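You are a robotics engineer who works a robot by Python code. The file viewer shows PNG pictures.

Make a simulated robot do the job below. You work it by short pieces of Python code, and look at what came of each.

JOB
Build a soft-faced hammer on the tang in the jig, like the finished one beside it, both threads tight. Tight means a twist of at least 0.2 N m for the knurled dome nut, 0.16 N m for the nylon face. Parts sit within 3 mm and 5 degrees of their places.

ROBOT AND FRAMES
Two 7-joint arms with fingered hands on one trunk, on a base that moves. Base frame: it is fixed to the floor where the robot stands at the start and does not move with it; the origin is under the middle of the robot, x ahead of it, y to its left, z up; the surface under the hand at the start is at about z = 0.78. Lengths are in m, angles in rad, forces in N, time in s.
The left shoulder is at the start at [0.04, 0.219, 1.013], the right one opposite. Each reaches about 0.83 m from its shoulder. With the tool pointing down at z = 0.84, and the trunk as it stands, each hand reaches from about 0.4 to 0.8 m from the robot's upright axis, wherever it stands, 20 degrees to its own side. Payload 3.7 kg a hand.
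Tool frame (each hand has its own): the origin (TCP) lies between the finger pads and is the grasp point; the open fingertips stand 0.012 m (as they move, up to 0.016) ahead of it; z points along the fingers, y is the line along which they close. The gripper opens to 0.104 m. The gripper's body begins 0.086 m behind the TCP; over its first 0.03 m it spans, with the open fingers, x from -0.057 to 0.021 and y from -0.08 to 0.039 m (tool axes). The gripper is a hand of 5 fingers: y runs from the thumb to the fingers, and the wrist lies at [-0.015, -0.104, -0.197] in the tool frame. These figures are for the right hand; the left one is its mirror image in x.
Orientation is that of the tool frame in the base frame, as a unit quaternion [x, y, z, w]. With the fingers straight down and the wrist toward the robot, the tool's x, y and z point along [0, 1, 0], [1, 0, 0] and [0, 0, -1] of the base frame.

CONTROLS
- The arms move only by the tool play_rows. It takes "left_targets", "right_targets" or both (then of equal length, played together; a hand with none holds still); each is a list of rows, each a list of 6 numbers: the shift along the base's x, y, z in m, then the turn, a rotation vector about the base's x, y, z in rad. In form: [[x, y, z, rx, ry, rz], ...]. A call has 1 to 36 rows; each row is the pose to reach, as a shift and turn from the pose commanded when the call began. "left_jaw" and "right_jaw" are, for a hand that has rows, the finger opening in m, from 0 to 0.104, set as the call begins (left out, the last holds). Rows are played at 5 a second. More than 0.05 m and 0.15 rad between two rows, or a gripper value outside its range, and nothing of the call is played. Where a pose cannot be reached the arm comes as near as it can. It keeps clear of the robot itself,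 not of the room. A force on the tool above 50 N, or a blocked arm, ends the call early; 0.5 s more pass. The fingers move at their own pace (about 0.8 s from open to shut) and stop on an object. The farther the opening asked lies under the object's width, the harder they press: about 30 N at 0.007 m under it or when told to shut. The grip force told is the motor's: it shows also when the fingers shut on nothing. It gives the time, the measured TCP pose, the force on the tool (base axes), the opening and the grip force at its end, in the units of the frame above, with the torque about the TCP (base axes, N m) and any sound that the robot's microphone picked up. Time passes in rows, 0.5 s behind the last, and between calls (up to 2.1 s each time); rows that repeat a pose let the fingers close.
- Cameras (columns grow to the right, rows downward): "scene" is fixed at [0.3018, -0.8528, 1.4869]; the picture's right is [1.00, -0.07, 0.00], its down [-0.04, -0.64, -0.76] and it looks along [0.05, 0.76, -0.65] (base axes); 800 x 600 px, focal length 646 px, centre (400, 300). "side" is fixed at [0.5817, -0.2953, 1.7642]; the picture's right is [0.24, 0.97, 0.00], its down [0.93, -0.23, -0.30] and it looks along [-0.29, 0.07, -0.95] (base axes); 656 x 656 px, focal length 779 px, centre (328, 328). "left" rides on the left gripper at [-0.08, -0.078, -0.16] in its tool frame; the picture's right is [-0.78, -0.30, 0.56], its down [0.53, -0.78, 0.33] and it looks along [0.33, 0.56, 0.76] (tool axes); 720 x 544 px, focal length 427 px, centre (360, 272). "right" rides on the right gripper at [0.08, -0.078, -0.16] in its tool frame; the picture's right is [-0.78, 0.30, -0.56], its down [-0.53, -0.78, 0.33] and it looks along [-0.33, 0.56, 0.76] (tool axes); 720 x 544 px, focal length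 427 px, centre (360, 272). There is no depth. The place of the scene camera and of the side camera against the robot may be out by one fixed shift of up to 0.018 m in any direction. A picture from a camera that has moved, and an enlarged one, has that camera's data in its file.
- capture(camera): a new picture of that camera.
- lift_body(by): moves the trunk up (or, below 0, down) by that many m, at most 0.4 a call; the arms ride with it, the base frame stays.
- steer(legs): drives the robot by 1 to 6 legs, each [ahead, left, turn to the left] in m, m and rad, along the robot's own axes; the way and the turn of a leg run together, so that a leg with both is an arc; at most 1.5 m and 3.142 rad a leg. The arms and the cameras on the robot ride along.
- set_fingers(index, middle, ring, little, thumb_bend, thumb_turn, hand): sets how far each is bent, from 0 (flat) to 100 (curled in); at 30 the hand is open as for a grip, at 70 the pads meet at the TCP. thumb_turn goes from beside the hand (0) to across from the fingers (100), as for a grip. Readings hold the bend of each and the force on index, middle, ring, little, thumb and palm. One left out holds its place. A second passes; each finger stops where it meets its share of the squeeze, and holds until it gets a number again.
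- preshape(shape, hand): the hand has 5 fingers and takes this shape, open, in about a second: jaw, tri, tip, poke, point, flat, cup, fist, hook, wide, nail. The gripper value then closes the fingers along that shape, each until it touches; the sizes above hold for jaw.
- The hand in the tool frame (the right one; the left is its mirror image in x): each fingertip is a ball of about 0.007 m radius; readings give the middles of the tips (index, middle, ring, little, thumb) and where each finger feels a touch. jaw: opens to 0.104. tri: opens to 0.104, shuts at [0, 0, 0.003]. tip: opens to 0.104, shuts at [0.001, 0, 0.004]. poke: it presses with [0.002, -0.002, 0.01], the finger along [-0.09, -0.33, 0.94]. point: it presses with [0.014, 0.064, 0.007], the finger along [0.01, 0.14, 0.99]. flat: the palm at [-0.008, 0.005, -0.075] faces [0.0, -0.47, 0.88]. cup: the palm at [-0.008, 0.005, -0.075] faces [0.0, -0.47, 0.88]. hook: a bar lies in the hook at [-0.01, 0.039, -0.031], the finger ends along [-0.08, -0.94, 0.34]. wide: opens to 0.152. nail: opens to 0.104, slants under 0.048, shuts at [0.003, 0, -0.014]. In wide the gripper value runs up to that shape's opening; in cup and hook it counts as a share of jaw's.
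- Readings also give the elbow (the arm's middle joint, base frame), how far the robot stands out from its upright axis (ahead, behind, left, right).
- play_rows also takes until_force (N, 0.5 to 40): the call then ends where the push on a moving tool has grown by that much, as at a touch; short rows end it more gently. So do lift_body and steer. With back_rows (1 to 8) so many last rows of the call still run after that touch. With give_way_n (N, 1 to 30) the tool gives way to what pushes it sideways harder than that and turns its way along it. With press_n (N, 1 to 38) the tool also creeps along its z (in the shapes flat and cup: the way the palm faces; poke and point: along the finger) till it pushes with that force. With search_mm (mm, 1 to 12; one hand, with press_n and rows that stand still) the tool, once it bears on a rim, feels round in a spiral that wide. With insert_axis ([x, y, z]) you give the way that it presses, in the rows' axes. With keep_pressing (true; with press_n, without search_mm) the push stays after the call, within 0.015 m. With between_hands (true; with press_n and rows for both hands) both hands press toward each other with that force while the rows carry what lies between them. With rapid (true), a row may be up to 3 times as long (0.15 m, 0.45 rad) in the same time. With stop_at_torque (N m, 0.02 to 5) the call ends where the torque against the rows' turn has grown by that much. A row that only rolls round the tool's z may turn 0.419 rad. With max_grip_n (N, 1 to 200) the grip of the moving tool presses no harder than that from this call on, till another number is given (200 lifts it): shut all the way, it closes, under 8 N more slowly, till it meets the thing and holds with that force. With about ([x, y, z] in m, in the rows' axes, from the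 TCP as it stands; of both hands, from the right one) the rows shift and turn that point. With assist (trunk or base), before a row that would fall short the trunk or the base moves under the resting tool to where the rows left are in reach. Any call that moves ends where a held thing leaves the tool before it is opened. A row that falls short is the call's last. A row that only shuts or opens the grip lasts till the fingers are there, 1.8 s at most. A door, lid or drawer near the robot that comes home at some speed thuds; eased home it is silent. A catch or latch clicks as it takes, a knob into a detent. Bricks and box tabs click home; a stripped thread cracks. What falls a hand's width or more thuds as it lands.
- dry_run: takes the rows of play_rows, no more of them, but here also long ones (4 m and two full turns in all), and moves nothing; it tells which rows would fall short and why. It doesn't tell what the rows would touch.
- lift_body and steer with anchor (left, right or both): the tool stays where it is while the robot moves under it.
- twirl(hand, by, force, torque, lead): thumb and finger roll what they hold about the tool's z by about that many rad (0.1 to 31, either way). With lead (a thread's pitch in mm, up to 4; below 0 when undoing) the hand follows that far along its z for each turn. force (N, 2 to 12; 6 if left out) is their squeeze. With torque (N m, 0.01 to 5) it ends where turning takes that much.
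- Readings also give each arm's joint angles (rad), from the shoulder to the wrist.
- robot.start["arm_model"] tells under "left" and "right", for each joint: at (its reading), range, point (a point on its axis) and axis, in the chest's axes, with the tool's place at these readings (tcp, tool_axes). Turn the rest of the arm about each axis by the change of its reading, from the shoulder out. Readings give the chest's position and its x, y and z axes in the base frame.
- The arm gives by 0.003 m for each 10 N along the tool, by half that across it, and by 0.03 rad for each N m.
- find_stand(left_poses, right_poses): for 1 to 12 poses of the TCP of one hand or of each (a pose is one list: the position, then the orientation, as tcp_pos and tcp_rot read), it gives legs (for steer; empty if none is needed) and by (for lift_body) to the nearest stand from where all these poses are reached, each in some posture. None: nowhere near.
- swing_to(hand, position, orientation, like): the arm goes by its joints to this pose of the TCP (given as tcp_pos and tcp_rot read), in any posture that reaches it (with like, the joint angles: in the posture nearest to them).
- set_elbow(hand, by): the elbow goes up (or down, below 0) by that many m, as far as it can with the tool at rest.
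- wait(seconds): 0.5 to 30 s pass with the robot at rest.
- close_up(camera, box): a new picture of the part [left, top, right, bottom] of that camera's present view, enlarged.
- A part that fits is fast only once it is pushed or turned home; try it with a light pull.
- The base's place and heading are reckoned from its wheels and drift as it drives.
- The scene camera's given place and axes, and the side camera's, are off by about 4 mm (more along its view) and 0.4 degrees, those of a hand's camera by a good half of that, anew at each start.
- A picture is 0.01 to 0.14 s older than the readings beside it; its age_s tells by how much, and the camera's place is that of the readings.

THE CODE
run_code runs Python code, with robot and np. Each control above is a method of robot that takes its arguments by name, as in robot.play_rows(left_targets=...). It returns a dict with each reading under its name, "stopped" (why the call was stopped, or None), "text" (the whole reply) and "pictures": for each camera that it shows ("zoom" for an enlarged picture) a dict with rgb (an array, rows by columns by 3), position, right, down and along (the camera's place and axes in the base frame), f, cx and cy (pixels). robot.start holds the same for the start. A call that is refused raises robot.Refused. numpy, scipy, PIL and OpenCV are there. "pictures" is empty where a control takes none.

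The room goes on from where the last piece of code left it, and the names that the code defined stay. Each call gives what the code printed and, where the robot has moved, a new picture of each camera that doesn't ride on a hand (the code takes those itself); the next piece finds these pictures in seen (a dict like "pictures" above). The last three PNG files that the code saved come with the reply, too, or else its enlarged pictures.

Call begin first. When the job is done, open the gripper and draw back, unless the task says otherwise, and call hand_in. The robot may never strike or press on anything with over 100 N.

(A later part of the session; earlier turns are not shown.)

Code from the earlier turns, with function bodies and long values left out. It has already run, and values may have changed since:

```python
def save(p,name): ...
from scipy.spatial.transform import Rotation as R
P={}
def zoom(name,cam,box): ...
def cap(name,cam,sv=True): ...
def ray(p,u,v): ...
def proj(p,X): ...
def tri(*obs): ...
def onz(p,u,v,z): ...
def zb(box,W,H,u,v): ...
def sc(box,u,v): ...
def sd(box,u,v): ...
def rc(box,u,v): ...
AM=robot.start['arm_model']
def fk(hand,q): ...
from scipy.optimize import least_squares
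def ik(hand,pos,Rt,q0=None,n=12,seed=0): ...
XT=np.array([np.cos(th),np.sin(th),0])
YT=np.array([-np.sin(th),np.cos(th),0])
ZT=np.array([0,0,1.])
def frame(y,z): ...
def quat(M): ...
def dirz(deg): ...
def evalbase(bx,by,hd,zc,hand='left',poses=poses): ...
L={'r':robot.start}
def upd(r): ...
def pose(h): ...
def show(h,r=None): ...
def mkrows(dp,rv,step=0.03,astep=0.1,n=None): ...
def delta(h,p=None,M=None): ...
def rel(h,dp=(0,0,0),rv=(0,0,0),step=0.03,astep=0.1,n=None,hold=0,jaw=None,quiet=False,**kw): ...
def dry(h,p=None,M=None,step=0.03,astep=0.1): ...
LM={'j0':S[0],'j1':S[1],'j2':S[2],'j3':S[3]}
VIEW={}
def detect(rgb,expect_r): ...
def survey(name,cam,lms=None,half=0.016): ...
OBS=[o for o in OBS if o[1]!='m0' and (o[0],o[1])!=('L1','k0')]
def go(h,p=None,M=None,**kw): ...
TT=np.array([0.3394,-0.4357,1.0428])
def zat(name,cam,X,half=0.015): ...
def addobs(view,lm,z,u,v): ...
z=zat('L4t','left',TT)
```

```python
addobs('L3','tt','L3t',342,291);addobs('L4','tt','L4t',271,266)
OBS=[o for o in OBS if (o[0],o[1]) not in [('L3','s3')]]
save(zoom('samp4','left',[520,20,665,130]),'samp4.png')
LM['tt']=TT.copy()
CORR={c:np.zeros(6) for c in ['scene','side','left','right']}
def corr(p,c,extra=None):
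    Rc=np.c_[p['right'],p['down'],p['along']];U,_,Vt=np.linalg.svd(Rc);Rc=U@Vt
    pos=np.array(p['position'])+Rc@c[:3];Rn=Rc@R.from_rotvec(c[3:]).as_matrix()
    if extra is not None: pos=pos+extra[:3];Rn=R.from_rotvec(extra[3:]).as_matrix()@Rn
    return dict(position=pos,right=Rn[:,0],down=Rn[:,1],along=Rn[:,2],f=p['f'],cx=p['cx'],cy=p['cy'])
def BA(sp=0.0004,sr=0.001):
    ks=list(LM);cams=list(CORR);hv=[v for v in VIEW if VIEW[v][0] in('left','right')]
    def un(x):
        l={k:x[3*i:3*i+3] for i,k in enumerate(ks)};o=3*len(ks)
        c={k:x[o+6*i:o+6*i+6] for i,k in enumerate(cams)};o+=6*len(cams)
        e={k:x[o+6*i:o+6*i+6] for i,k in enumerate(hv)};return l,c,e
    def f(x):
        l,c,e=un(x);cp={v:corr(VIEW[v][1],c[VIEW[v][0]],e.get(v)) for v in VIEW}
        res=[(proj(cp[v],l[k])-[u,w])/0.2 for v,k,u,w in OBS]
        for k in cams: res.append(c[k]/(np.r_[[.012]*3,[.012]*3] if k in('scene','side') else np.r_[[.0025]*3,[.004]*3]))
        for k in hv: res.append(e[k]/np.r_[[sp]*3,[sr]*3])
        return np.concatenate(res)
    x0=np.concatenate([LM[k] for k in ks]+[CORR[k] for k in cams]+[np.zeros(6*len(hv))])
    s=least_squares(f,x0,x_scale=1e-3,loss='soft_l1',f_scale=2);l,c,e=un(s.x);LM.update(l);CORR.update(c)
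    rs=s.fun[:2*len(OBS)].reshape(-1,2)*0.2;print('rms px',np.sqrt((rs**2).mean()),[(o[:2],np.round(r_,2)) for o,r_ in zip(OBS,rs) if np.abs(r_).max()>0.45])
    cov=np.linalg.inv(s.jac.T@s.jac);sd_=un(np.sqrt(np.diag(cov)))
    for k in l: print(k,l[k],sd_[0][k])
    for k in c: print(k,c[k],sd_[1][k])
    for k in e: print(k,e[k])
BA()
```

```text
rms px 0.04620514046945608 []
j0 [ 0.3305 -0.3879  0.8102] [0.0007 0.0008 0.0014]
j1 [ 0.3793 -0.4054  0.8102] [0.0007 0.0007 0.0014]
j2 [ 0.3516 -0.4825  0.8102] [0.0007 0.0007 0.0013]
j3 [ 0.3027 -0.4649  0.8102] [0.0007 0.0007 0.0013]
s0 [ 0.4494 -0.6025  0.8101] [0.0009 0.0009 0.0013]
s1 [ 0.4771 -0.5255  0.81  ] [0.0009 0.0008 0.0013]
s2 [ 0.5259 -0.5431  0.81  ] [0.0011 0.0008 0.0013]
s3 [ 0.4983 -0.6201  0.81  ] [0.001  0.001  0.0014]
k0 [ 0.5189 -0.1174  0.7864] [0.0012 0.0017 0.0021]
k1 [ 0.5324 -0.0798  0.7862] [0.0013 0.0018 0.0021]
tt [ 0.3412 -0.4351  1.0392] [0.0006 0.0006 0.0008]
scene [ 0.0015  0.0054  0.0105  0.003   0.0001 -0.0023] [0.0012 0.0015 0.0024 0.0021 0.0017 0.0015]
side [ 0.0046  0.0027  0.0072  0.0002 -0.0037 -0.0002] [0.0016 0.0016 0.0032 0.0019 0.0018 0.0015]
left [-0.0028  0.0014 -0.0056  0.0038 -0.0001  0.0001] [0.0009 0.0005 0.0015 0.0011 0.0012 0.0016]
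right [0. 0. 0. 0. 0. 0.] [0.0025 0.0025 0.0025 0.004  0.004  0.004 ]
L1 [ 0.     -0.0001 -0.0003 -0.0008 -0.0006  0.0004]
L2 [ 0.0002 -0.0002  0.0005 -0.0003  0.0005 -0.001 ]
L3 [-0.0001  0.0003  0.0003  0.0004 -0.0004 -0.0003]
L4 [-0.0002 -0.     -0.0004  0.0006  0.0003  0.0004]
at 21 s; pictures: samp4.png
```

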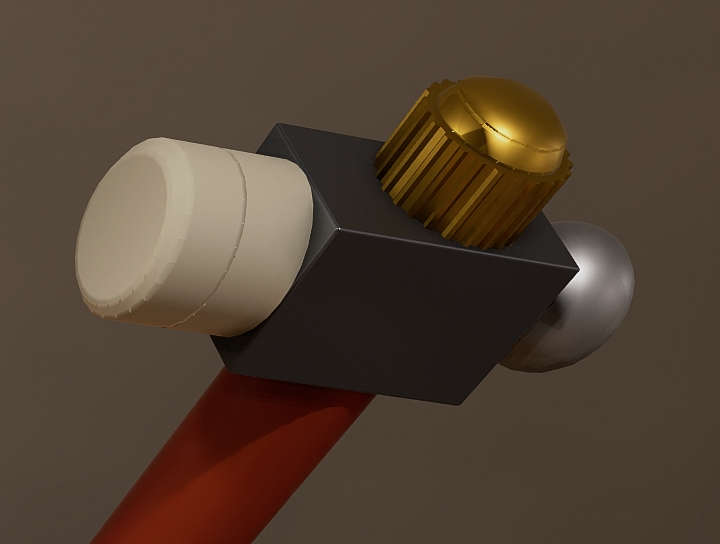

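```python
def camof(p):
    pos=np.array(p['position'])
    if np.linalg.norm(pos-[0.3018,-0.8528,1.4869])<1e-3: return 'scene'
    if np.linalg.norm(pos-[0.5817,-0.2953,1.7642])<1e-3: return 'side'
    return p['cam']
def zoom(name,cam,box):
    p=dict(robot.close_up(camera=cam,box=[float(b) for b in box])['pictures']['zoom']);p['cam']=cam; P[name]=p; return p
def cap(name,cam,sv=True):
    p=dict(robot.capture(camera=cam)['pictures'][cam]);p['cam']=cam; P[name]=p
    if sv: save(p,name+'.png')
    return p
for k in P:
    if k[0]=='L' or k=='samp4': P[k]=dict(P[k],cam='left')
def C(p):
    if isinstance(p,str): p=P[p]
    return corr(p,CORR[camof(p)])
def ctri(*obs): return tri(*[(C(p),u,v) for p,u,v in obs])
def conz(p,u,v,z): return onz(C(p),u,v,z)
def cproj(p,X): return proj(C(p),X)
def zat(name,cam,X,half=0.015,sv=True):
    p=cap(name+'_full',cam,sv=False);X=np.array(X);d=(X-p['position'])@p['along'];u,v=cproj(p,X);hb=half*p['f']/d
    H,W=p['rgb'].shape[:2]
    if not(0<u<W and 0<v<H): print(name,'out of view',u,v);return None
    z=zoom(name,cam,[max(0,u-hb),max(0,v-hb),min(W,u+hb),min(H,v+hb)])
    if sv: save(z,name+'.png')
    return z
def tb(X,Y,Z): return XT*X+YT*Y+ZT*Z
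def totb(p): return np.array([p@XT,p@YT,p[2]])
def chest():
    r=L['r'];return np.array(r['chest position']),np.array(r['chest axes']).T
def ikw(h,p,M,q0=None,n=10,pr=True):
    c,Rc=chest();sols=ik(h,Rc.T@(p-c),Rc.T@M,q0=q0,n=n);lo,hi=np.array(AM[h]['range']).T
    sols=sorted(sols,key=lambda q:-np.min(np.minimum(q-lo,hi-q)))
    if pr:
        for q in sols[:4]: print(np.round(q,2),'m%.2f'%np.min(np.minimum(q-lo,hi-q)),'elb(tb)',np.round(totb(Rc@fk(h,q)[2][3]+c),2),'wr',np.round(totb(Rc@fk(h,q)[2][5]+c),2))
    return sols
print(chest(),totb(LM['tt']))
az=np.radians(45);camp=LM['tt']-0.36*(np.cos(az)*XT+np.sin(az)*YT)+[0,0,0.01]
zz=dirz(-20+45+24);Mr=np.c_[ZT,np.cross(zz,ZT),zz]
Mr=R.from_rotvec(np.cross(ZT,dirz(25))*np.radians(12)).as_matrix()@Mr
pr_=camp-Mr@np.array([0.08,-0.078,-0.16]);print(totb(pr_),totb(pr_+Mr@[0,0.06,0]),np.linalg.norm((pr_+Mr@[0,0.06,0]-LM['tt'])[:2]))
print(L['r']['right_joint angles']);sols=ikw('right',pr_,Mr)
```

```text
(array([-0.1046, -0.2353,  1.0888]), array([[ 0.9425,  0.3342, -0.0002],
       [-0.3342,  0.9425, -0.0007],
       [ 0.    ,  0.0007,  1.    ]])) [ 0.4695 -0.2922  1.0392]
[ 0.3306 -0.4398  0.934 ] [ 0.3862 -0.4617  0.9289] 0.18887536171646147
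[0.534, 2.337, 0.072, 1.477, -1.454, 1.887, -2.246]
at 21 s; pictures: none, as the robot has not moved
```

```python
def campose(h,camp,target,pix,roll):
    # tool pose such that camera at camp sees target at pixel pix, with roll about that ray
    s=1 if h=='right' else -1
    rt=np.array([-0.78,0.30*s,-0.56*s]);dn=np.array([-0.53*s,-0.78,0.33]);al=np.array([-0.33*s,0.56,0.76])
    d=al+rt*(pix[0]-360)/427+dn*(pix[1]-272)/427;d/=np.linalg.norm(d)
    up_t=np.array([s,0,0.]);w=np.array(target)-camp;w/=np.linalg.norm(w)
    M=R.from_rotvec(w*roll).as_matrix()@frame(ZT,w)@frame(up_t,d).T
    return camp-M@np.array([0.08*s,-0.078,-0.16]),M
lo,hi=np.array(AM['right']['range']).T;res=[]
for azd in [45,60,75]:
  for roll in [-1.2,-0.6,0,0.6]:
    for pix in [(200,200),(200,420)]:
        az=np.radians(azd);camp=LM['tt']-0.38*(np.cos(az)*XT+np.sin(az)*YT)+[0,0,0.02]
        p,M=campose('right',camp,LM['tt'],pix,roll);s=ikw('right',p,M,n=4,pr=False)
        if s:
            q=s[0];c,Rc=chest();pts=fk('right',q)[2]
            print(azd,roll,pix,np.round(totb(p),2),np.round(q,2),'m%.2f'%np.min(np.minimum(q-lo,hi-q)),np.round(totb(Rc@pts[3]+c),2),np.round(totb(Rc@pts[5]+c),2))
```

```text
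45 -1.2 (200, 200) [ 0.37 -0.49  1.  ] [-0.68  1.1   0.66  2.32 -0.89  0.33  2.54] m0.19 [-0.05 -0.76  0.98] [ 0.22 -0.66  1.03]
45 -1.2 (200, 420) [ 0.37 -0.47  1.08] [-0.42  1.05  0.38  2.29  0.31  0.37  1.37] m0.22 [-0.02 -0.75  0.95] [ 0.25 -0.64  1.01]
45 -0.6 (200, 200) [ 0.34 -0.47  0.97] [-0.03  0.09  0.71  2.4  -1.68  1.42 -2.86] m0.12 [ 0.03 -0.52  0.77] [ 0.2  -0.63  0.98]
45 -0.6 (200, 420) [ 0.38 -0.48  1.04] [-0.5   0.88  0.31  2.39  0.87  0.13  1.16] m0.12 [-0.05 -0.72  0.91] [ 0.21 -0.61  0.97]
60 -1.2 (200, 200) [ 0.43 -0.51  1.  ] [ 0.05  1.48 -0.19  1.89  0.03  0.64  1.75] m0.62 [ 0.05 -0.79  1.06] [ 0.33 -0.71  1.03]
60 -1.2 (200, 420) [ 0.42 -0.49  1.08] [ 0.18  1.26 -0.22  1.88  0.33  0.76  1.54] m0.63 [ 0.06 -0.77  0.99] [ 0.34 -0.69  1.01]
60 -0.6 (200, 200) [ 0.39 -0.49  0.97] [-0.44  1.41  0.19  1.99 -0.05  0.56  2.29] m0.52 [ 0.02 -0.79  1.04] [ 0.3  -0.69  0.98]
60 -0.6 (200, 420) [ 0.43 -0.5   1.04] [-0.15  1.28 -0.08  2.02  0.67  0.52  1.65] m0.49 [ 0.03 -0.78  0.99] [ 0.3  -0.66  0.97]
60 0 (200, 200) [ 0.35 -0.47  0.96] [-0.13  0.47  0.51  2.17 -1.35  1.25 -2.44] m0.35 [ 0.01 -0.63  0.81] [ 0.25 -0.67  0.97]
60 0 (200, 420) [ 0.41 -0.49  1.  ] [-0.14  0.4   0.44  2.23 -1.6   0.77 -2.27] m0.29 [ 0.  -0.6  0.8] [ 0.25 -0.63  0.96]
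60 0.6 (200, 200) [ 0.31 -0.44  0.99] [-0.4   0.64  0.53  2.37 -1.24  1.03 -1.82] m0.14 [-0.05 -0.67  0.85] [ 0.21 -0.64  0.99]
60 0.6 (200, 420) [ 0.38 -0.47  0.98] [-0.08  0.14  0.57  2.45 -1.95  1.3  -1.53] m0.06 [ 0.01 -0.53  0.78] [ 0.2  -0.61  0.99]
75 -1.2 (200, 200) [ 0.49 -0.51  1.  ] [ 1.21  1.21 -1.29  1.39 -0.06  1.06  1.85] m0.94 [ 0.15 -0.76  1.05] [ 0.44 -0.73  1.03]
75 -1.2 (200, 420) [ 0.48 -0.5   1.08] [ 0.8   1.04 -0.7   1.4   0.09  1.12  1.88] m0.89 [ 0.16 -0.74  0.98] [ 0.45 -0.71  1.01]
75 -0.6 (200, 200) [ 0.45 -0.51  0.97] [ 1.36  1.3  -1.64  1.52  0.09  0.98  2.23] m0.78 [ 0.13 -0.77  1.07] [ 0.41 -0.72  0.98]
75 -0.6 (200, 420) [ 0.48 -0.5   1.04] [ 1.04  1.26 -1.3   1.59  0.57  0.89  1.96] m0.93 [ 0.13 -0.77  1.04] [ 0.4  -0.7   0.97]
75 0 (200, 200) [ 0.4  -0.49  0.96] [ 0.14  0.8   0.15  1.74 -0.98  1.27 -2.73] m0.27 [ 0.08 -0.7   0.88] [ 0.35 -0.71  0.97]
75 0 (200, 420) [ 0.47 -0.5   1.  ] [ 0.8   1.4  -1.14  1.83  0.6   0.56  2.37] m0.63 [ 0.08 -0.78  1.05] [ 0.34 -0.68  0.96]
75 0.6 (200, 200) [ 0.35 -0.48  0.99] [ 2.22  0.33  2.57  1.96 -1.82 -1.77 -0.81] m0.00 [ 0.27 -0.58  1.26] [ 0.3  -0.7   0.99]
75 0.6 (200, 420) [ 0.43 -0.49  0.98] [-0.07  0.78  0.28  2.07 -1.42  0.87 -1.71] m0.44 [ 0.03 -0.7   0.87] [ 0.29 -0.66  0.99]
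at 21 s; pictures: none, as the robot has not moved
```

```python
az=np.radians(50);camp=LM['tt']-0.38*(np.cos(az)*XT+np.sin(az)*YT)+[0,0,0.02]
pR,MR=campose('right',camp,LM['tt'],(200,380),-1.2);print(totb(pR))
p1=pR+tb(0,-0.14,0.08);s=ikw('right',p1,MR)
r=upd(robot.swing_to(hand='right',position=p1.tolist(),orientation=quat(MR),like=s[0].tolist()));show('right')
survey('R1','right');zat('R1t','right',LM['tt'])
```

```text
[ 0.3917 -0.4818  1.067 ]
[-0.25  1.12  0.69  1.79 -0.25  0.84  2.26] m0.72 elb(tb) [ 0.01 -0.77  0.96] wr [ 0.27 -0.8   1.09]
[ 0.85  1.83 -1.02  1.79  0.74  1.01  1.46] m0.72 elb(tb) [-0.02 -0.78  1.14] wr [ 0.27 -0.8   1.09]
[ 0.27  0.73  0.7   1.79  2.2  -1.15 -0.36] m0.66 elb(tb) [ 0.1  -0.69  0.88] wr [ 0.27 -0.8   1.09]
[ 0.77  1.84 -0.96  1.79 -2.37 -1.03 -1.7 ] m0.50 elb(tb) [-0.01 -0.78  1.15] wr [ 0.27 -0.8   1.09]
Traceback (most recent call last):
  File "code22", line 5, in <module>
    r=upd(robot.swing_to(hand='right',position=p1.tolist(),orientation=quat(MR),like=s[0].tolist()));show('right')
          ~~~~~~~~~~~~~~^^^^^^^^^^^^^^^^^^^^^^^^^^^^^^^^^^^^^^^^^^^^^^^^^^^^^^^^^^^^^^^^^^^^^^^^^^^
Refused: it found no way there; nothing moved
at 21 s; pictures: scene, side
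```

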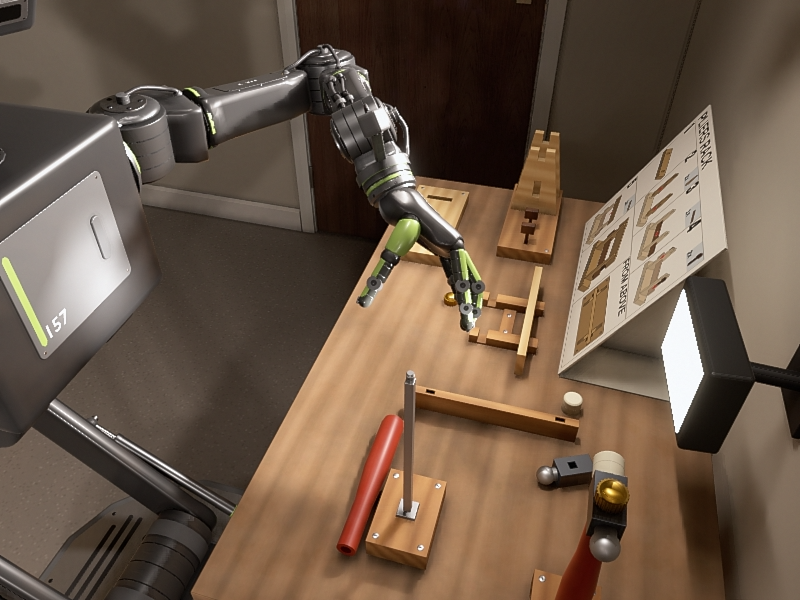

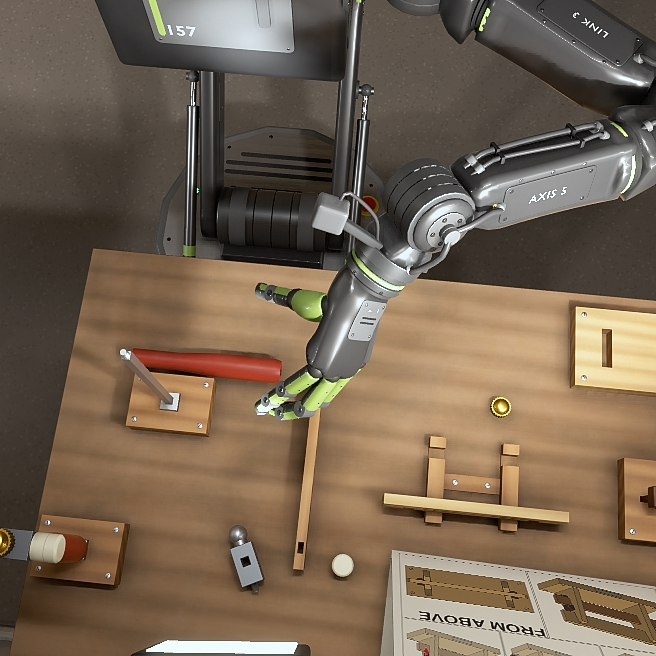

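```python
def fkw(h,q):
    c,Rc=chest();p,M,pts=fk(h,q);return Rc@p+c,Rc@M,pts@Rc.T+c
q0=np.array(L['r']['right_joint angles'])
for q1 in [s[1],s[3]]:
    print(q1)
    for t in np.linspace(0,1,7):
        p,M,pts=fkw('right',q0+(q1-q0)*t);print(np.round(totb(p),2),np.round(totb(pts[3]),2),np.round(totb(pts[5]),2),np.round(totb(p+M@[0.08,-0.078,-0.16]),2))
```

```text
[ 0.8506  1.8277 -1.0237  1.7924  0.742   1.0132  1.4628]
[ 0.2  -0.81  1.28] [-0.07 -0.7   1.29] [ 0.15 -0.72  1.48] [ 0.25 -0.71  1.44]
[ 0.27 -0.77  1.22] [-0.07 -0.72  1.27] [ 0.18 -0.76  1.42] [ 0.28 -0.78  1.41]
[ 0.31 -0.72  1.18] [-0.06 -0.74  1.24] [ 0.2  -0.8   1.36] [ 0.29 -0.84  1.33]
[ 0.34 -0.68  1.16] [-0.05 -0.76  1.21] [ 0.22 -0.82  1.29] [ 0.28 -0.86  1.21]
[ 0.36 -0.65  1.15] [-0.04 -0.77  1.19] [ 0.24 -0.83  1.22] [ 0.25 -0.81  1.12]
[ 0.37 -0.63  1.14] [-0.03 -0.78  1.16] [ 0.26 -0.82  1.15] [ 0.22 -0.74  1.1 ]
[ 0.39 -0.62  1.15] [-0.02 -0.78  1.14] [ 0.27 -0.8   1.09] [ 0.23 -0.72  1.14]
[ 0.7653  1.8424 -0.9646  1.7925 -2.3663 -1.0329 -1.7027]
[ 0.2  -0.81  1.28] [-0.07 -0.7   1.29] [ 0.15 -0.72  1.48] [ 0.25 -0.71  1.44]
[ 0.29 -0.88  1.27] [-0.07 -0.72  1.27] [ 0.18 -0.76  1.42] [ 0.28 -0.75  1.42]
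[ 0.37 -0.91  1.26] [-0.06 -0.74  1.24] [ 0.2  -0.79  1.36] [ 0.3  -0.76  1.38]
[ 0.43 -0.88  1.25] [-0.05 -0.75  1.22] [ 0.23 -0.82  1.29] [ 0.31 -0.76  1.33]
[ 0.47 -0.81  1.22] [-0.04 -0.77  1.2 ] [ 0.25 -0.82  1.22] [ 0.3  -0.74  1.27]
[ 0.46 -0.72  1.19] [-0.03 -0.78  1.17] [ 0.26 -0.82  1.15] [ 0.26 -0.72  1.2 ]
[ 0.39 -0.62  1.15] [-0.01 -0.78  1.15] [ 0.27 -0.8   1.09] [ 0.23 -0.72  1.14]
at 21 s; pictures: none, as the robot has not moved
```

```python
q1=s[1]
for t in [1/3,2/3,1]:
    q=q0+(q1-q0)*t;p,M,_=fkw('right',q)
    r=upd(robot.swing_to(hand='right',position=p.tolist(),orientation=quat(M),like=q.tolist()));show('right')
survey('R1','right');zat('R1t','right',LM['tt'])
```

```text
right t 23.1 stop: None | pos [ 0.0472 -0.7841  1.1823] rot [0.755, -0.385, 0.312, -0.43] F [-0.2, -0.1, -0.5] Tq [0.0, 0.01, 0.01] gap 0.1036 grip 0.1 ff [0.0, 0.1, 0.0, 0.0, 0.0, 0.1] q [0.658, 2.147, -0.278, 1.595, -0.744, 1.606, -0.983] elb [-0.3123, -0.6783, 1.234]
right t 25.2 stop: None | pos [ 0.1155 -0.7384  1.148 ] rot [-0.092, 0.784, -0.007, 0.614] F [0.4, 0.0, 0.2] Tq [-0.02, 0.03, 0.01] gap 0.1036 grip 0.0 ff [0.1, 0.0, 0.1, 0.0, 0.0, 0.0] q [0.756, 2.002, -0.653, 1.695, 0.009, 1.299, 0.244] elb [-0.3054, -0.7075, 1.1892]
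Traceback (most recent call last):
  File "code24", line 5, in <module>
    r=upd(robot.swing_to(hand='right',position=p.tolist(),orientation=quat(M),like=q.tolist()));show('right')
          ~~~~~~~~~~~~~~^^^^^^^^^^^^^^^^^^^^^^^^^^^^^^^^^^^^^^^^^^^^^^^^^^^^^^^^^^^^^^^^^^^^^^
Refused: it found no way there; nothing moved
at 25 s; pictures: scene, side
```

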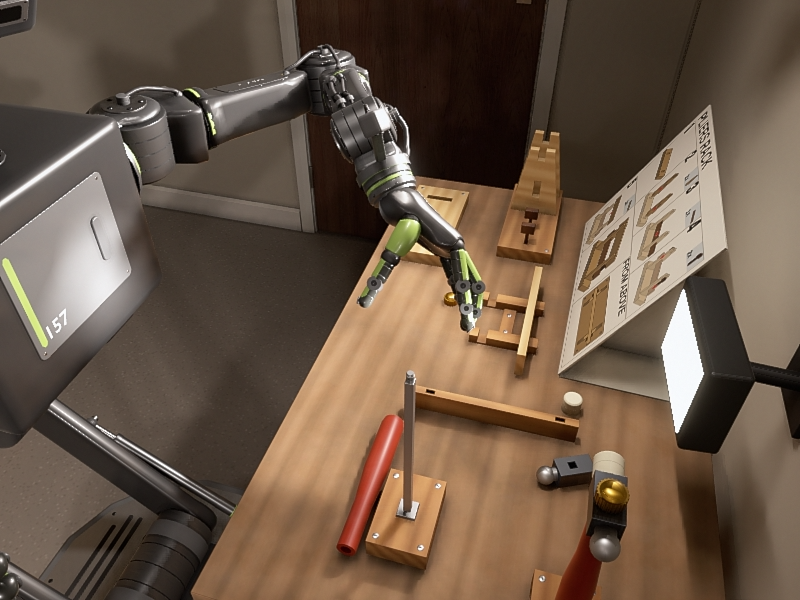

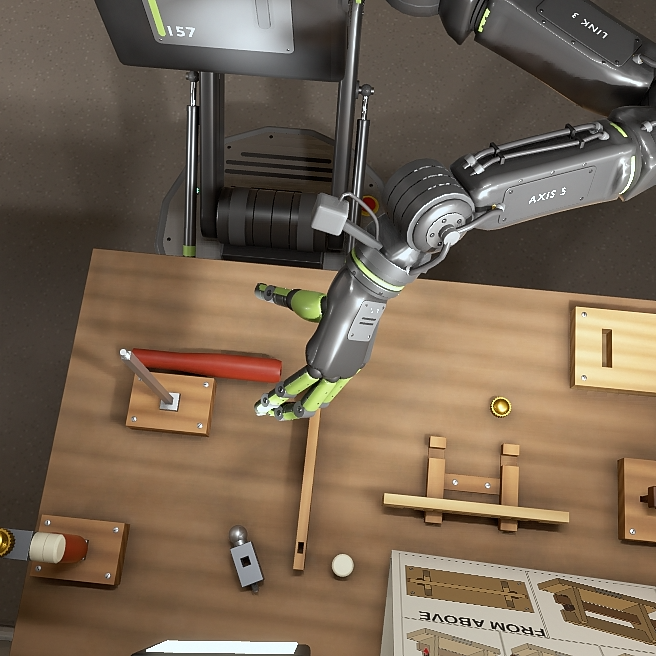

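```python
for azd,roll,pix in [(50,-1.2,(200,380)),(55,-0.6,(200,380)),(55,-2.0,(200,300)),(55,-2.6,(250,200)),(65,-1.2,(200,380))]:
    az=np.radians(azd);camp=LM['tt']-0.38*(np.cos(az)*XT+np.sin(az)*YT)+[0,0,0.02]
    p,M=campose('right',camp,LM['tt'],pix,roll);print('##',azd,roll,totb(p));dry('right',p,M)
```

```text
## 50 -1.2 [ 0.3917 -0.4818  1.067 ]
every row is in reach
right fingertips at the last pose, as now bent (base frame): [[0.225, -0.59, 1.121], [0.236, -0.601, 1.115], [0.243, -0.616, 1.11], [0.237, -0.64, 1.107], [0.181, -0.578, 1.012]]
## 55 -0.6 [ 0.4066 -0.4889  1.0288]
every row is in reach
right fingertips at the last pose, as now bent (base frame): [[0.252, -0.624, 1.066], [0.261, -0.63, 1.053], [0.265, -0.64, 1.039], [0.258, -0.659, 1.026], [0.177, -0.569, 0.994]]
## 55 -2.0 [ 0.4033 -0.4847  1.0896]
every row is in reach
right fingertips at the last pose, as now bent (base frame): [[0.218, -0.556, 1.132], [0.229, -0.566, 1.14], [0.236, -0.58, 1.149], [0.229, -0.6, 1.161], [0.209, -0.627, 1.04]]
## 55 -2.6 [ 0.4075 -0.4923  1.0968]
every row is in reach
right fingertips at the last pose, as now bent (base frame): [[0.22, -0.547, 1.111], [0.227, -0.552, 1.126], [0.23, -0.559, 1.142], [0.218, -0.567, 1.161], [0.211, -0.658, 1.074]]
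## 65 -1.2 [ 0.4435 -0.4955  1.067 ]
every row is in reach
right fingertips at the last pose, as now bent (base frame): [[0.268, -0.614, 1.121], [0.282, -0.623, 1.115], [0.293, -0.636, 1.11], [0.294, -0.66, 1.107], [0.224, -0.615, 1.012]]
at 25 s; pictures: scene, side
```

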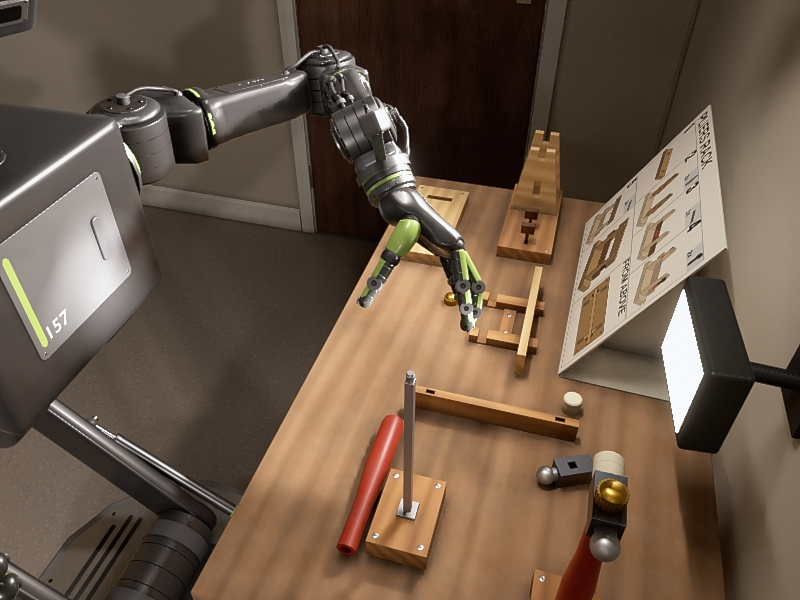

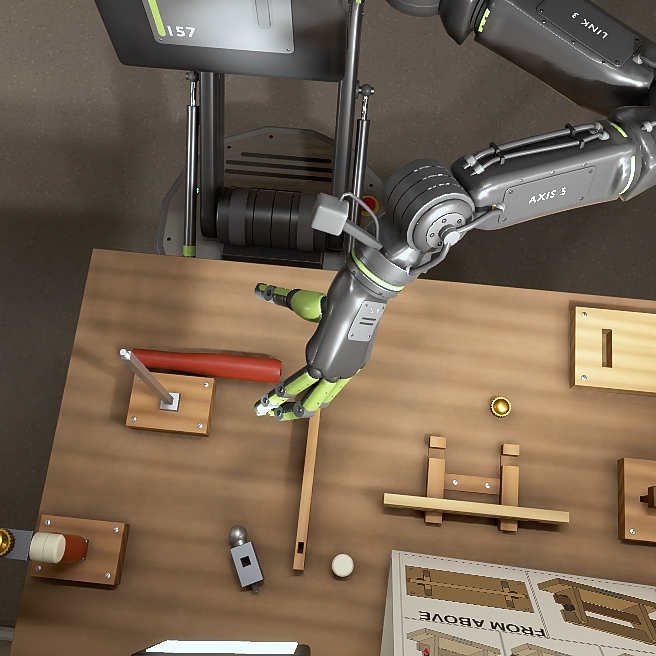

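```python
az=np.radians(55);camp=LM['tt']-0.38*(np.cos(az)*XT+np.sin(az)*YT)+[0,0,0.10]
p,M=campose('right',camp,LM['tt']-[0,0,0.12],(230,280),-2.0);print(totb(p))
go('right',p,M);survey('R1','right');zat('R1t','right',LM['tt'])
```

```text
[ 0.397  -0.4939  1.0692]
right t 28.6 stop: None | pos [ 0.2039 -0.602   1.0697] rot [0.26, 0.919, 0.194, 0.223] F [-0.1, -0.5, -0.8] Tq [0.02, -0.02, -0.02] gap 0.1036 grip 0.0 ff [0.0, 0.0, 0.0, 0.0, 0.0, 0.0] q [-0.005, 2.182, -0.103, 1.979, 0.309, 0.799, 1.155] elb [-0.2048, -0.7062, 1.272]
  !! short by [ 0.0003  0.0021 -0.0005] [ 0.0022 -0.0019 -0.0109]
R1 ['j0', 'j2', 'j3', 's0', 's1', 's2', 'k0', 'k1']
at 29 s; pictures: scene, side, R1.png, R1t.png
```

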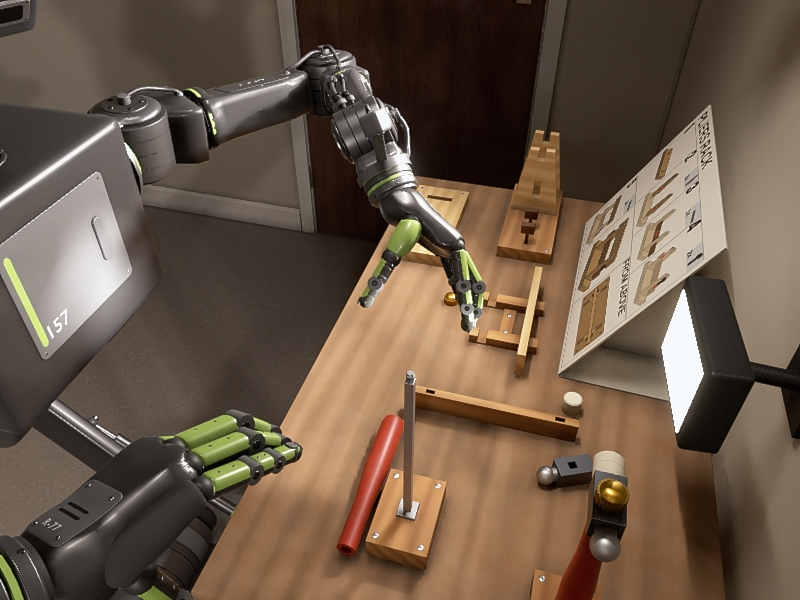

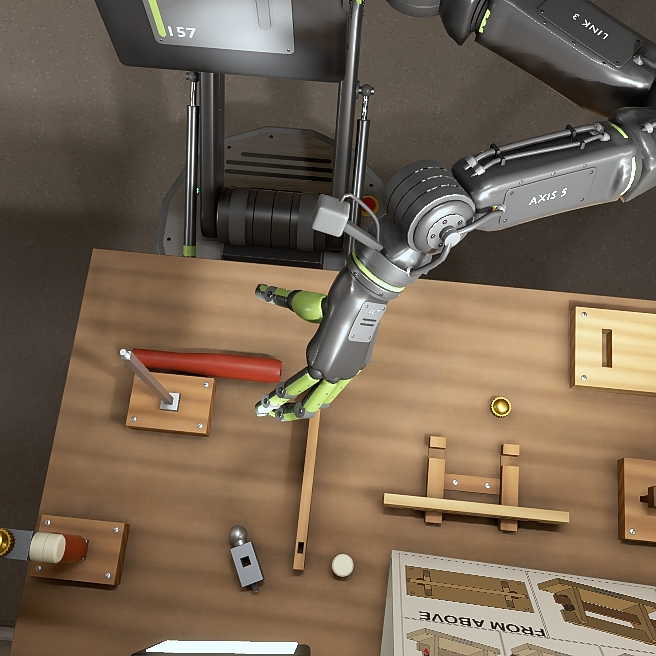

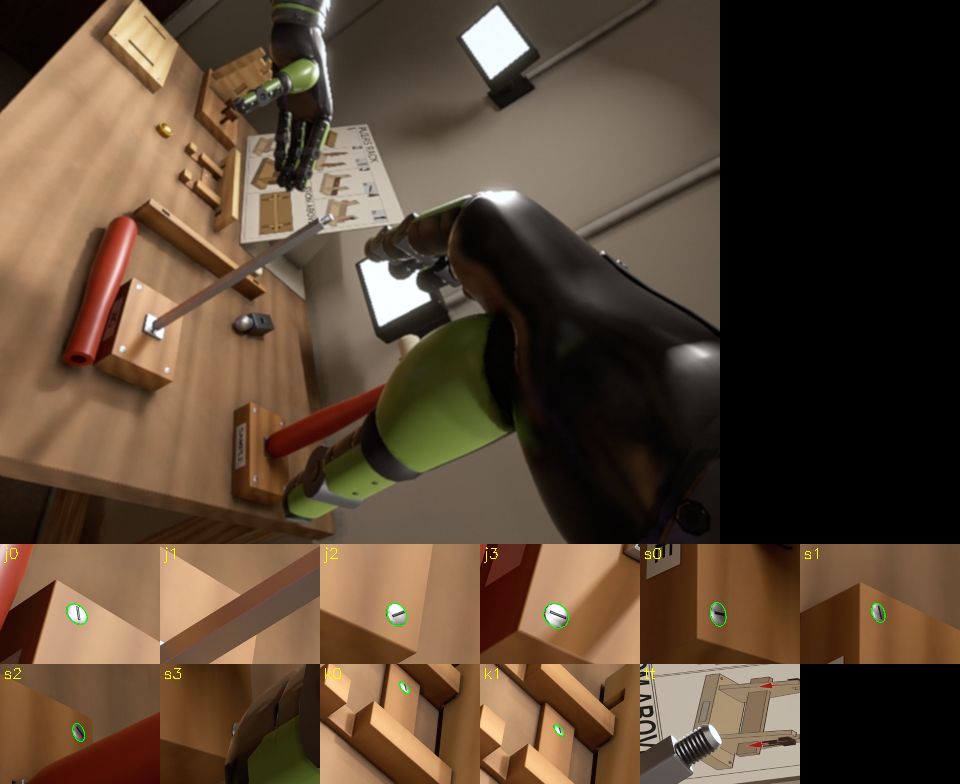

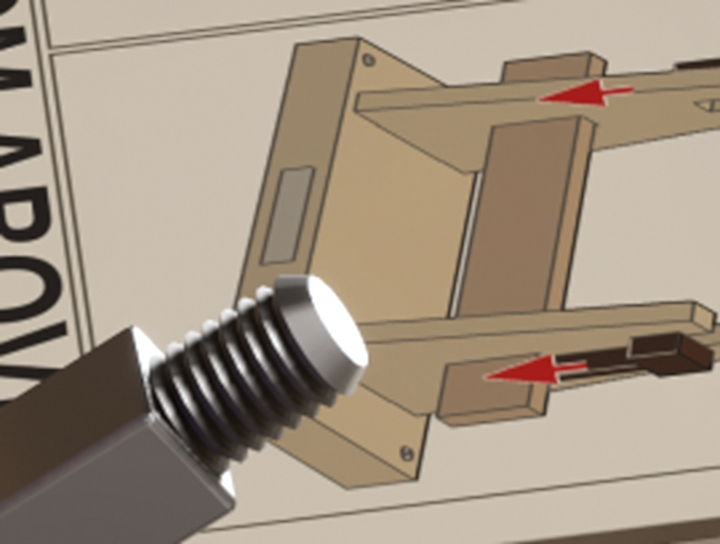

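```python
OBS=[o for o in OBS if (o[0],o[1]) not in [('R1','k0')]];addobs('R1','tt','R1t',338,322)
zat('R1h','right',[0.2675,-0.468,0.793],0.02)
az=np.radians(50);camp=LM['tt']-0.38*(np.cos(az)*XT+np.sin(az)*YT)+[0,0,0.0]
pR,MR=campose('right',camp,LM['tt'],(215,170),-2.0);print(totb(pR))
go('right',pR,MR);survey('R2','right',[k for k in LM if k[0] in 'js']);zat('R2t','right',LM['tt'])
```

```text
[ 0.4075 -0.514   1.0471]
right t 30.3 stop: None | pos [ 0.2077 -0.6209  1.0469] rot [0.374, 0.787, 0.286, 0.399] F [0.3, 0.6, -0.2] Tq [-0.01, 0.0, 0.03] gap 0.1036 grip 0.1 ff [0.0, 0.0, 0.1, 0.0, 0.1, 0.1] q [0.77, 1.817, -0.934, 2.231, 0.682, 0.431, 0.478] elb [-0.2747, -0.7381, 1.1416]
R2 ['s0', 's1', 's2', 's3']
at 30 s; pictures: scene, side, R1h.png, R2.png, R2t.png
```

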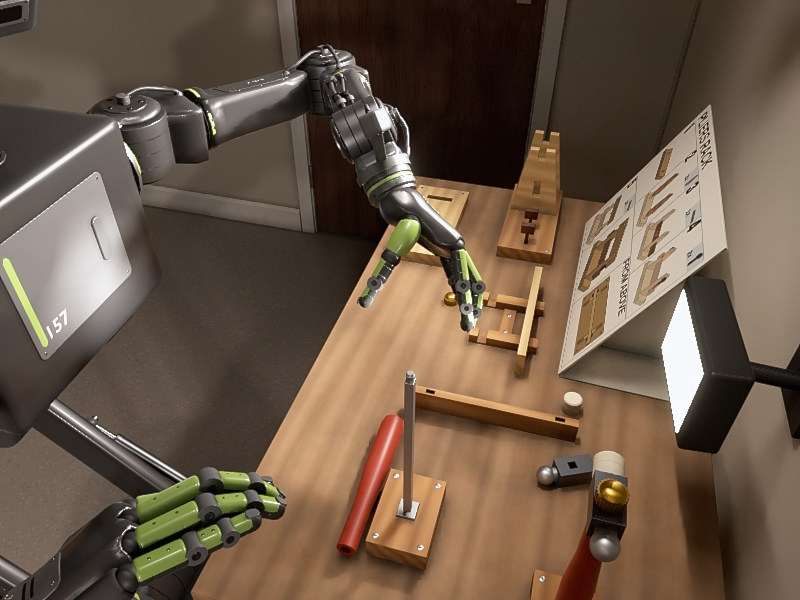

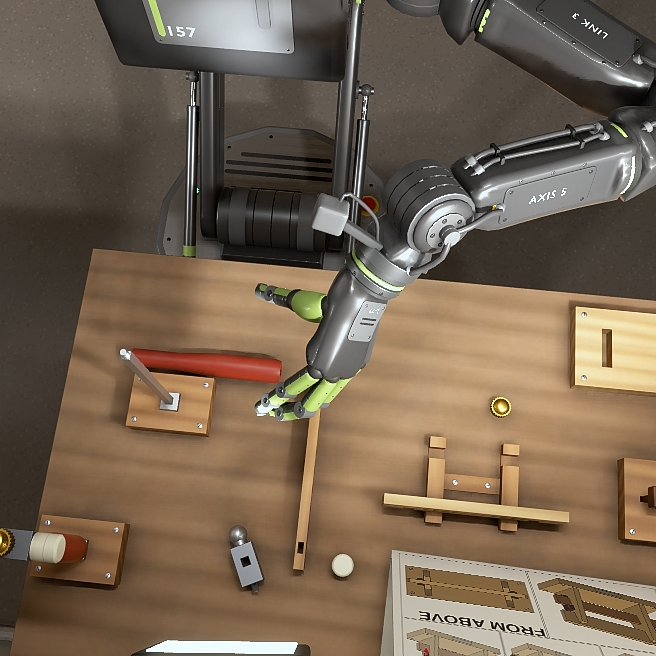

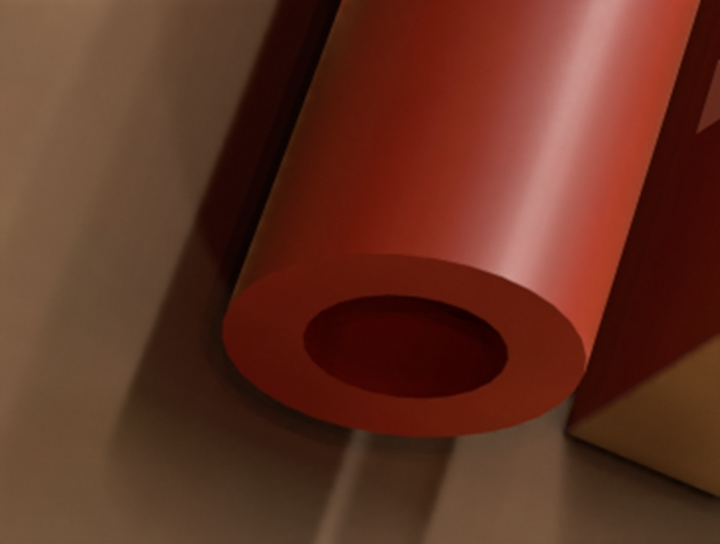

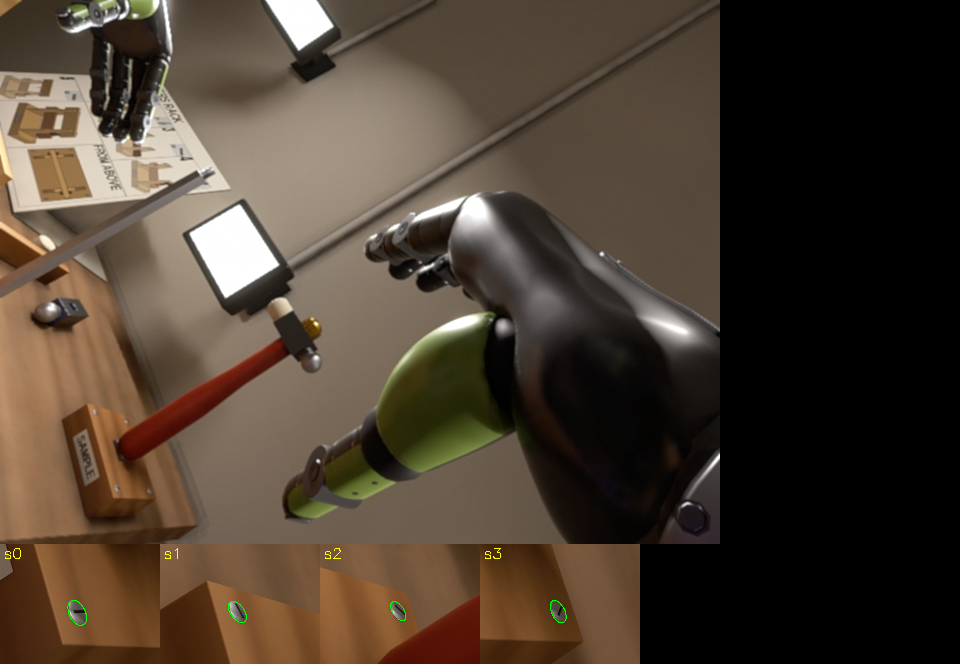

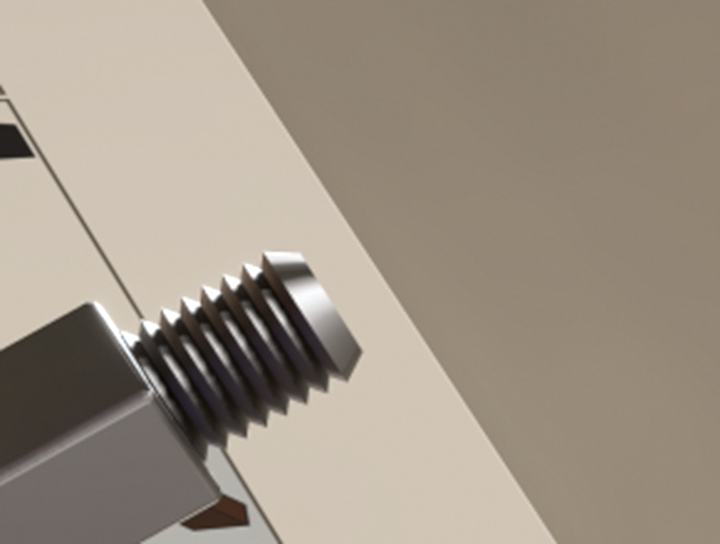

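```python
addobs('R2','tt','R2t',332,301);BA()
TT=LM['tt']
# shoulder corners
c1=ctri(('L1t',530,308),('L2t',320,447),('L3t',452,420),('L4t',100,421));c2=ctri(('L1t',408,370),('L2t',233,342),('L3t',295,415),('L4t',43,298));c3=ctri(('L1t',466,168),('L2t',460,372),('L3t',461,279),('L4t',216,420))
for c in (c1,c2,c3): print(totb(c[0]),c[1])
print('tt',totb(TT))
def onvert(p,u,v,X):  # point on ray nearest the vertical line through X
    o,d=ray(C(p),u,v);t=((X-o)[:2]@d[:2])/(d[:2]@d[:2]);return o+t*d
print('crests',[onvert('R2t',*a,TT)[2] for a in [(264,252),(245,263),(224,274),(204,286),(184,296),(163,308),(143,319)]])
P['h1']=dict(P['scene0']);P['h2']=dict(P['side0'])
thin=ctri(('R1h',406,346),('h1',)+zb([320,520,380,565],800,600,345,396));print('thin',thin,totb(thin[0]))
print('bore dia',np.linalg.norm(onvert('R1h',304,341,thin[0])-onvert('R1h',508,353,thin[0])),'outer',np.linalg.norm(onvert('R1h',223,331,thin[0])-onvert('R1h',586,360,thin[0])))
zat('Lh','left',[0.333,-0.293,0.795],0.03);zat('SDh','side',[0.333,-0.293,0.795],0.03)
```

```text
rms px 0.04539712907813467 []
j0 [ 0.3305 -0.388   0.8103] [0.0007 0.0007 0.0012]
j1 [ 0.3793 -0.4055  0.8102] [0.0007 0.0007 0.0012]
j2 [ 0.3516 -0.4825  0.8102] [0.0007 0.0007 0.0011]
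j3 [ 0.3028 -0.4649  0.8102] [0.0007 0.0007 0.0011]
s0 [ 0.4493 -0.6025  0.8101] [0.0008 0.0008 0.0011]
s1 [ 0.477  -0.5255  0.8101] [0.0009 0.0007 0.0011]
s2 [ 0.5258 -0.5431  0.8101] [0.001  0.0007 0.0012]
s3 [ 0.4981 -0.6201  0.81  ] [0.001  0.0008 0.0012]
k0 [ 0.5189 -0.1178  0.7867] [0.0011 0.0014 0.0017]
k1 [ 0.5324 -0.0803  0.7865] [0.0012 0.0015 0.0017]
tt [ 0.3412 -0.4352  1.0389] [0.0006 0.0006 0.0008]
scene [ 0.0013  0.0059  0.011   0.0034  0.0003 -0.0023] [0.0011 0.0012 0.0019 0.0017 0.0016 0.0013]
side [ 0.0045  0.0029  0.0079  0.0003 -0.0038 -0.    ] [0.0015 0.0015 0.0026 0.0017 0.0017 0.0014]
left [-0.0026  0.0015 -0.0053  0.004  -0.0001  0.0003] [0.0007 0.0005 0.0012 0.001  0.0011 0.0015]
right [ 0.0013 -0.002   0.0011 -0.0001 -0.0015  0.0019] [0.0009 0.0009 0.0012 0.0016 0.0019 0.0014]
L1 [-0.     -0.0001 -0.0003 -0.0007 -0.0006  0.0004]
L2 [ 0.0002 -0.0002  0.0005 -0.0003  0.0005 -0.001 ]
L3 [-0.0001  0.0003  0.0003  0.0004 -0.0005 -0.0003]
L4 [-0.0001  0.0001 -0.0005  0.0005  0.0004  0.0004]
R1 [-0.0002  0.0002  0.0003  0.0002 -0.0002  0.0005]
R2 [ 0.0002 -0.0002 -0.0002  0.0002  0.0004 -0.0004]
[ 0.4666 -0.291   1.0237] [0.0036 0.003  0.0017 0.0021]
[ 0.4709 -0.2872  1.0296] [0.0061 0.0015 0.0025 0.0023]
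[ 0.4672 -0.2966  1.0289] [0.0061 0.0026 0.002  0.0017]
tt [ 0.4695 -0.2922  1.0389]
crests [np.float64(1.037560997181548), np.float64(1.0363789720649241), np.float64(1.035107750193167), np.float64(1.0338540252646438), np.float64(1.0326601060382954), np.float64(1.0313641643994245), np.float64(1.0301438891436858)]
thin (array([ 0.2691, -0.4725,  0.7972]), array([0.0003, 0.0003])) [ 0.4144 -0.3519  0.7972]
bore dia 0.016486056547550986 outer 0.029167148711664134
at 30 s; pictures: Lh.png, SDh.png
```

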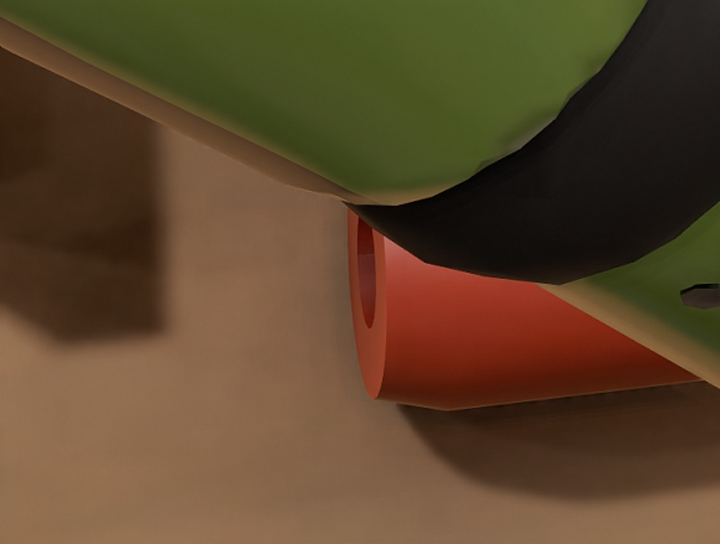

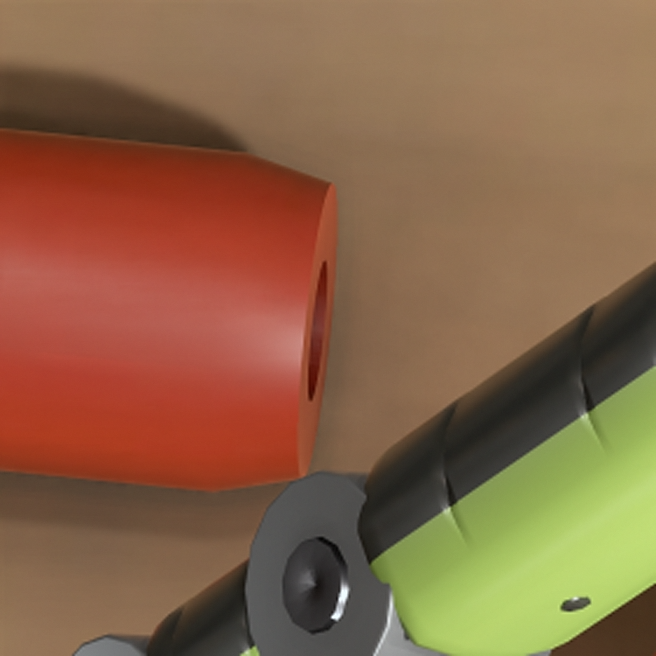

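```python
def onplane(p,u,v,X,n):
    o,d=ray(C(p),u,v);return o+d*((X-o)@n)/(d@n)
zs=1.029
for nm,pts in [('L3t',[(454,421),(292,414),(462,278)]),('L2t',[(320,449),(231,342),(460,372)]),('L1t',[(535,306),(408,371),(467,167)])]:
    print(nm,[np.round((totb(conz(nm,*a,zs))-totb(TT))[:2]*1000,2) for a in pts])
print('shoulder z',onvert('R2t',158,398,TT-0.0045*XT-0.0045*YT))
thick=ctri(('SDh',318,331),('Lh',366,268));print(thick,totb(thick[0]))
hd=thick[0]-thin[0];print(np.linalg.norm(hd),hd/np.linalg.norm(hd),totb(hd))
n=hd/np.linalg.norm(hd)
for a,b in [((304,341),(508,353)),((400,295),(411,398)),((223,331),(586,360)),((390,253),(415,437))]:
    print(np.linalg.norm(onplane('R1h',*a,thin[0],n)-onplane('R1h',*b,thin[0],n)))
print('thick bore',np.linalg.norm(conz('SDh',325,261,thick[0][2])-conz('SDh',311,400,thick[0][2])),'end',np.linalg.norm(conz('SDh',331,183,thick[0][2])-conz('SDh',304,476,thick[0][2])),'dia',np.linalg.norm(conz('SDh',246,154,thick[0][2])-conz('SDh',215,491,thick[0][2])))
# handle outline from the side camera
z=zoom('hs','side',[120,300,300,440]);im=np.asarray(z['rgb']).astype(float)
m=(im[...,0]>2.0*im[...,1])&(im[...,0]>70)
for u in range(60,600,30):
    vs=np.where(m[:,u])[0]
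    if len(vs): 
        a=totb(conz('hs',u,vs.min(),0.796));b=totb(conz('hs',u,vs.max()+1,0.796));print(u,np.round((a+b)/2,4),round(b[0]-a[0],4))
```

```text
L3t [array([-4.44,  4.39]), array([4.26, 4.39]), array([-4.38, -4.32])]
L2t [array([-5.05,  4.81]), array([3.31, 5.02]), array([-5.05, -3.61])]
L1t [array([-4.65, -4.1 ]), array([-4.76,  4.35]), array([ 4.03, -4.11])]
shoulder z [ 0.3355 -0.4379  1.0287]
(array([ 0.3331, -0.2939,  0.7947]), array([0.0001, 0.0001])) [ 0.4135 -0.1623  0.7947]
0.18970498288116627 [ 0.3373  0.9413 -0.013 ] [-0.0009  0.1897 -0.0025]
0.012792029032722751
0.012783292133276298
0.02275505018167333
0.02279949989283157
thick bore 0.013038280876485954 end 0.02746845613005467 dia 0.03160141793323418
60 [ 0.4082 -0.349   0.796 ] 0.0115
90 [ 0.4133 -0.3374  0.796 ] 0.0218
120 [ 0.414  -0.3266  0.796 ] 0.0233
150 [ 0.4142 -0.3159  0.796 ] 0.0229
180 [ 0.414  -0.3053  0.796 ] 0.0232
210 [ 0.414  -0.2947  0.796 ] 0.0232
240 [ 0.4143 -0.2841  0.796 ] 0.0246
270 [ 0.4143 -0.2734  0.796 ] 0.0261
300 [ 0.4137 -0.2629  0.796 ] 0.0271
330 [ 0.4139 -0.2523  0.796 ] 0.0289
360 [ 0.4139 -0.2417  0.796 ] 0.031
390 [ 0.4139 -0.2312  0.796 ] 0.031
420 [ 0.4138 -0.2206  0.796 ] 0.031
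450 [ 0.4138 -0.21    0.796 ] 0.031
480 [ 0.4138 -0.1995  0.796 ] 0.031
510 [ 0.4138 -0.1889  0.796 ] 0.031
540 [ 0.4138 -0.1784  0.796 ] 0.031
570 [ 0.4134 -0.1679  0.796 ] 0.0295
at 30 s; pictures: 153_zoom.png
```

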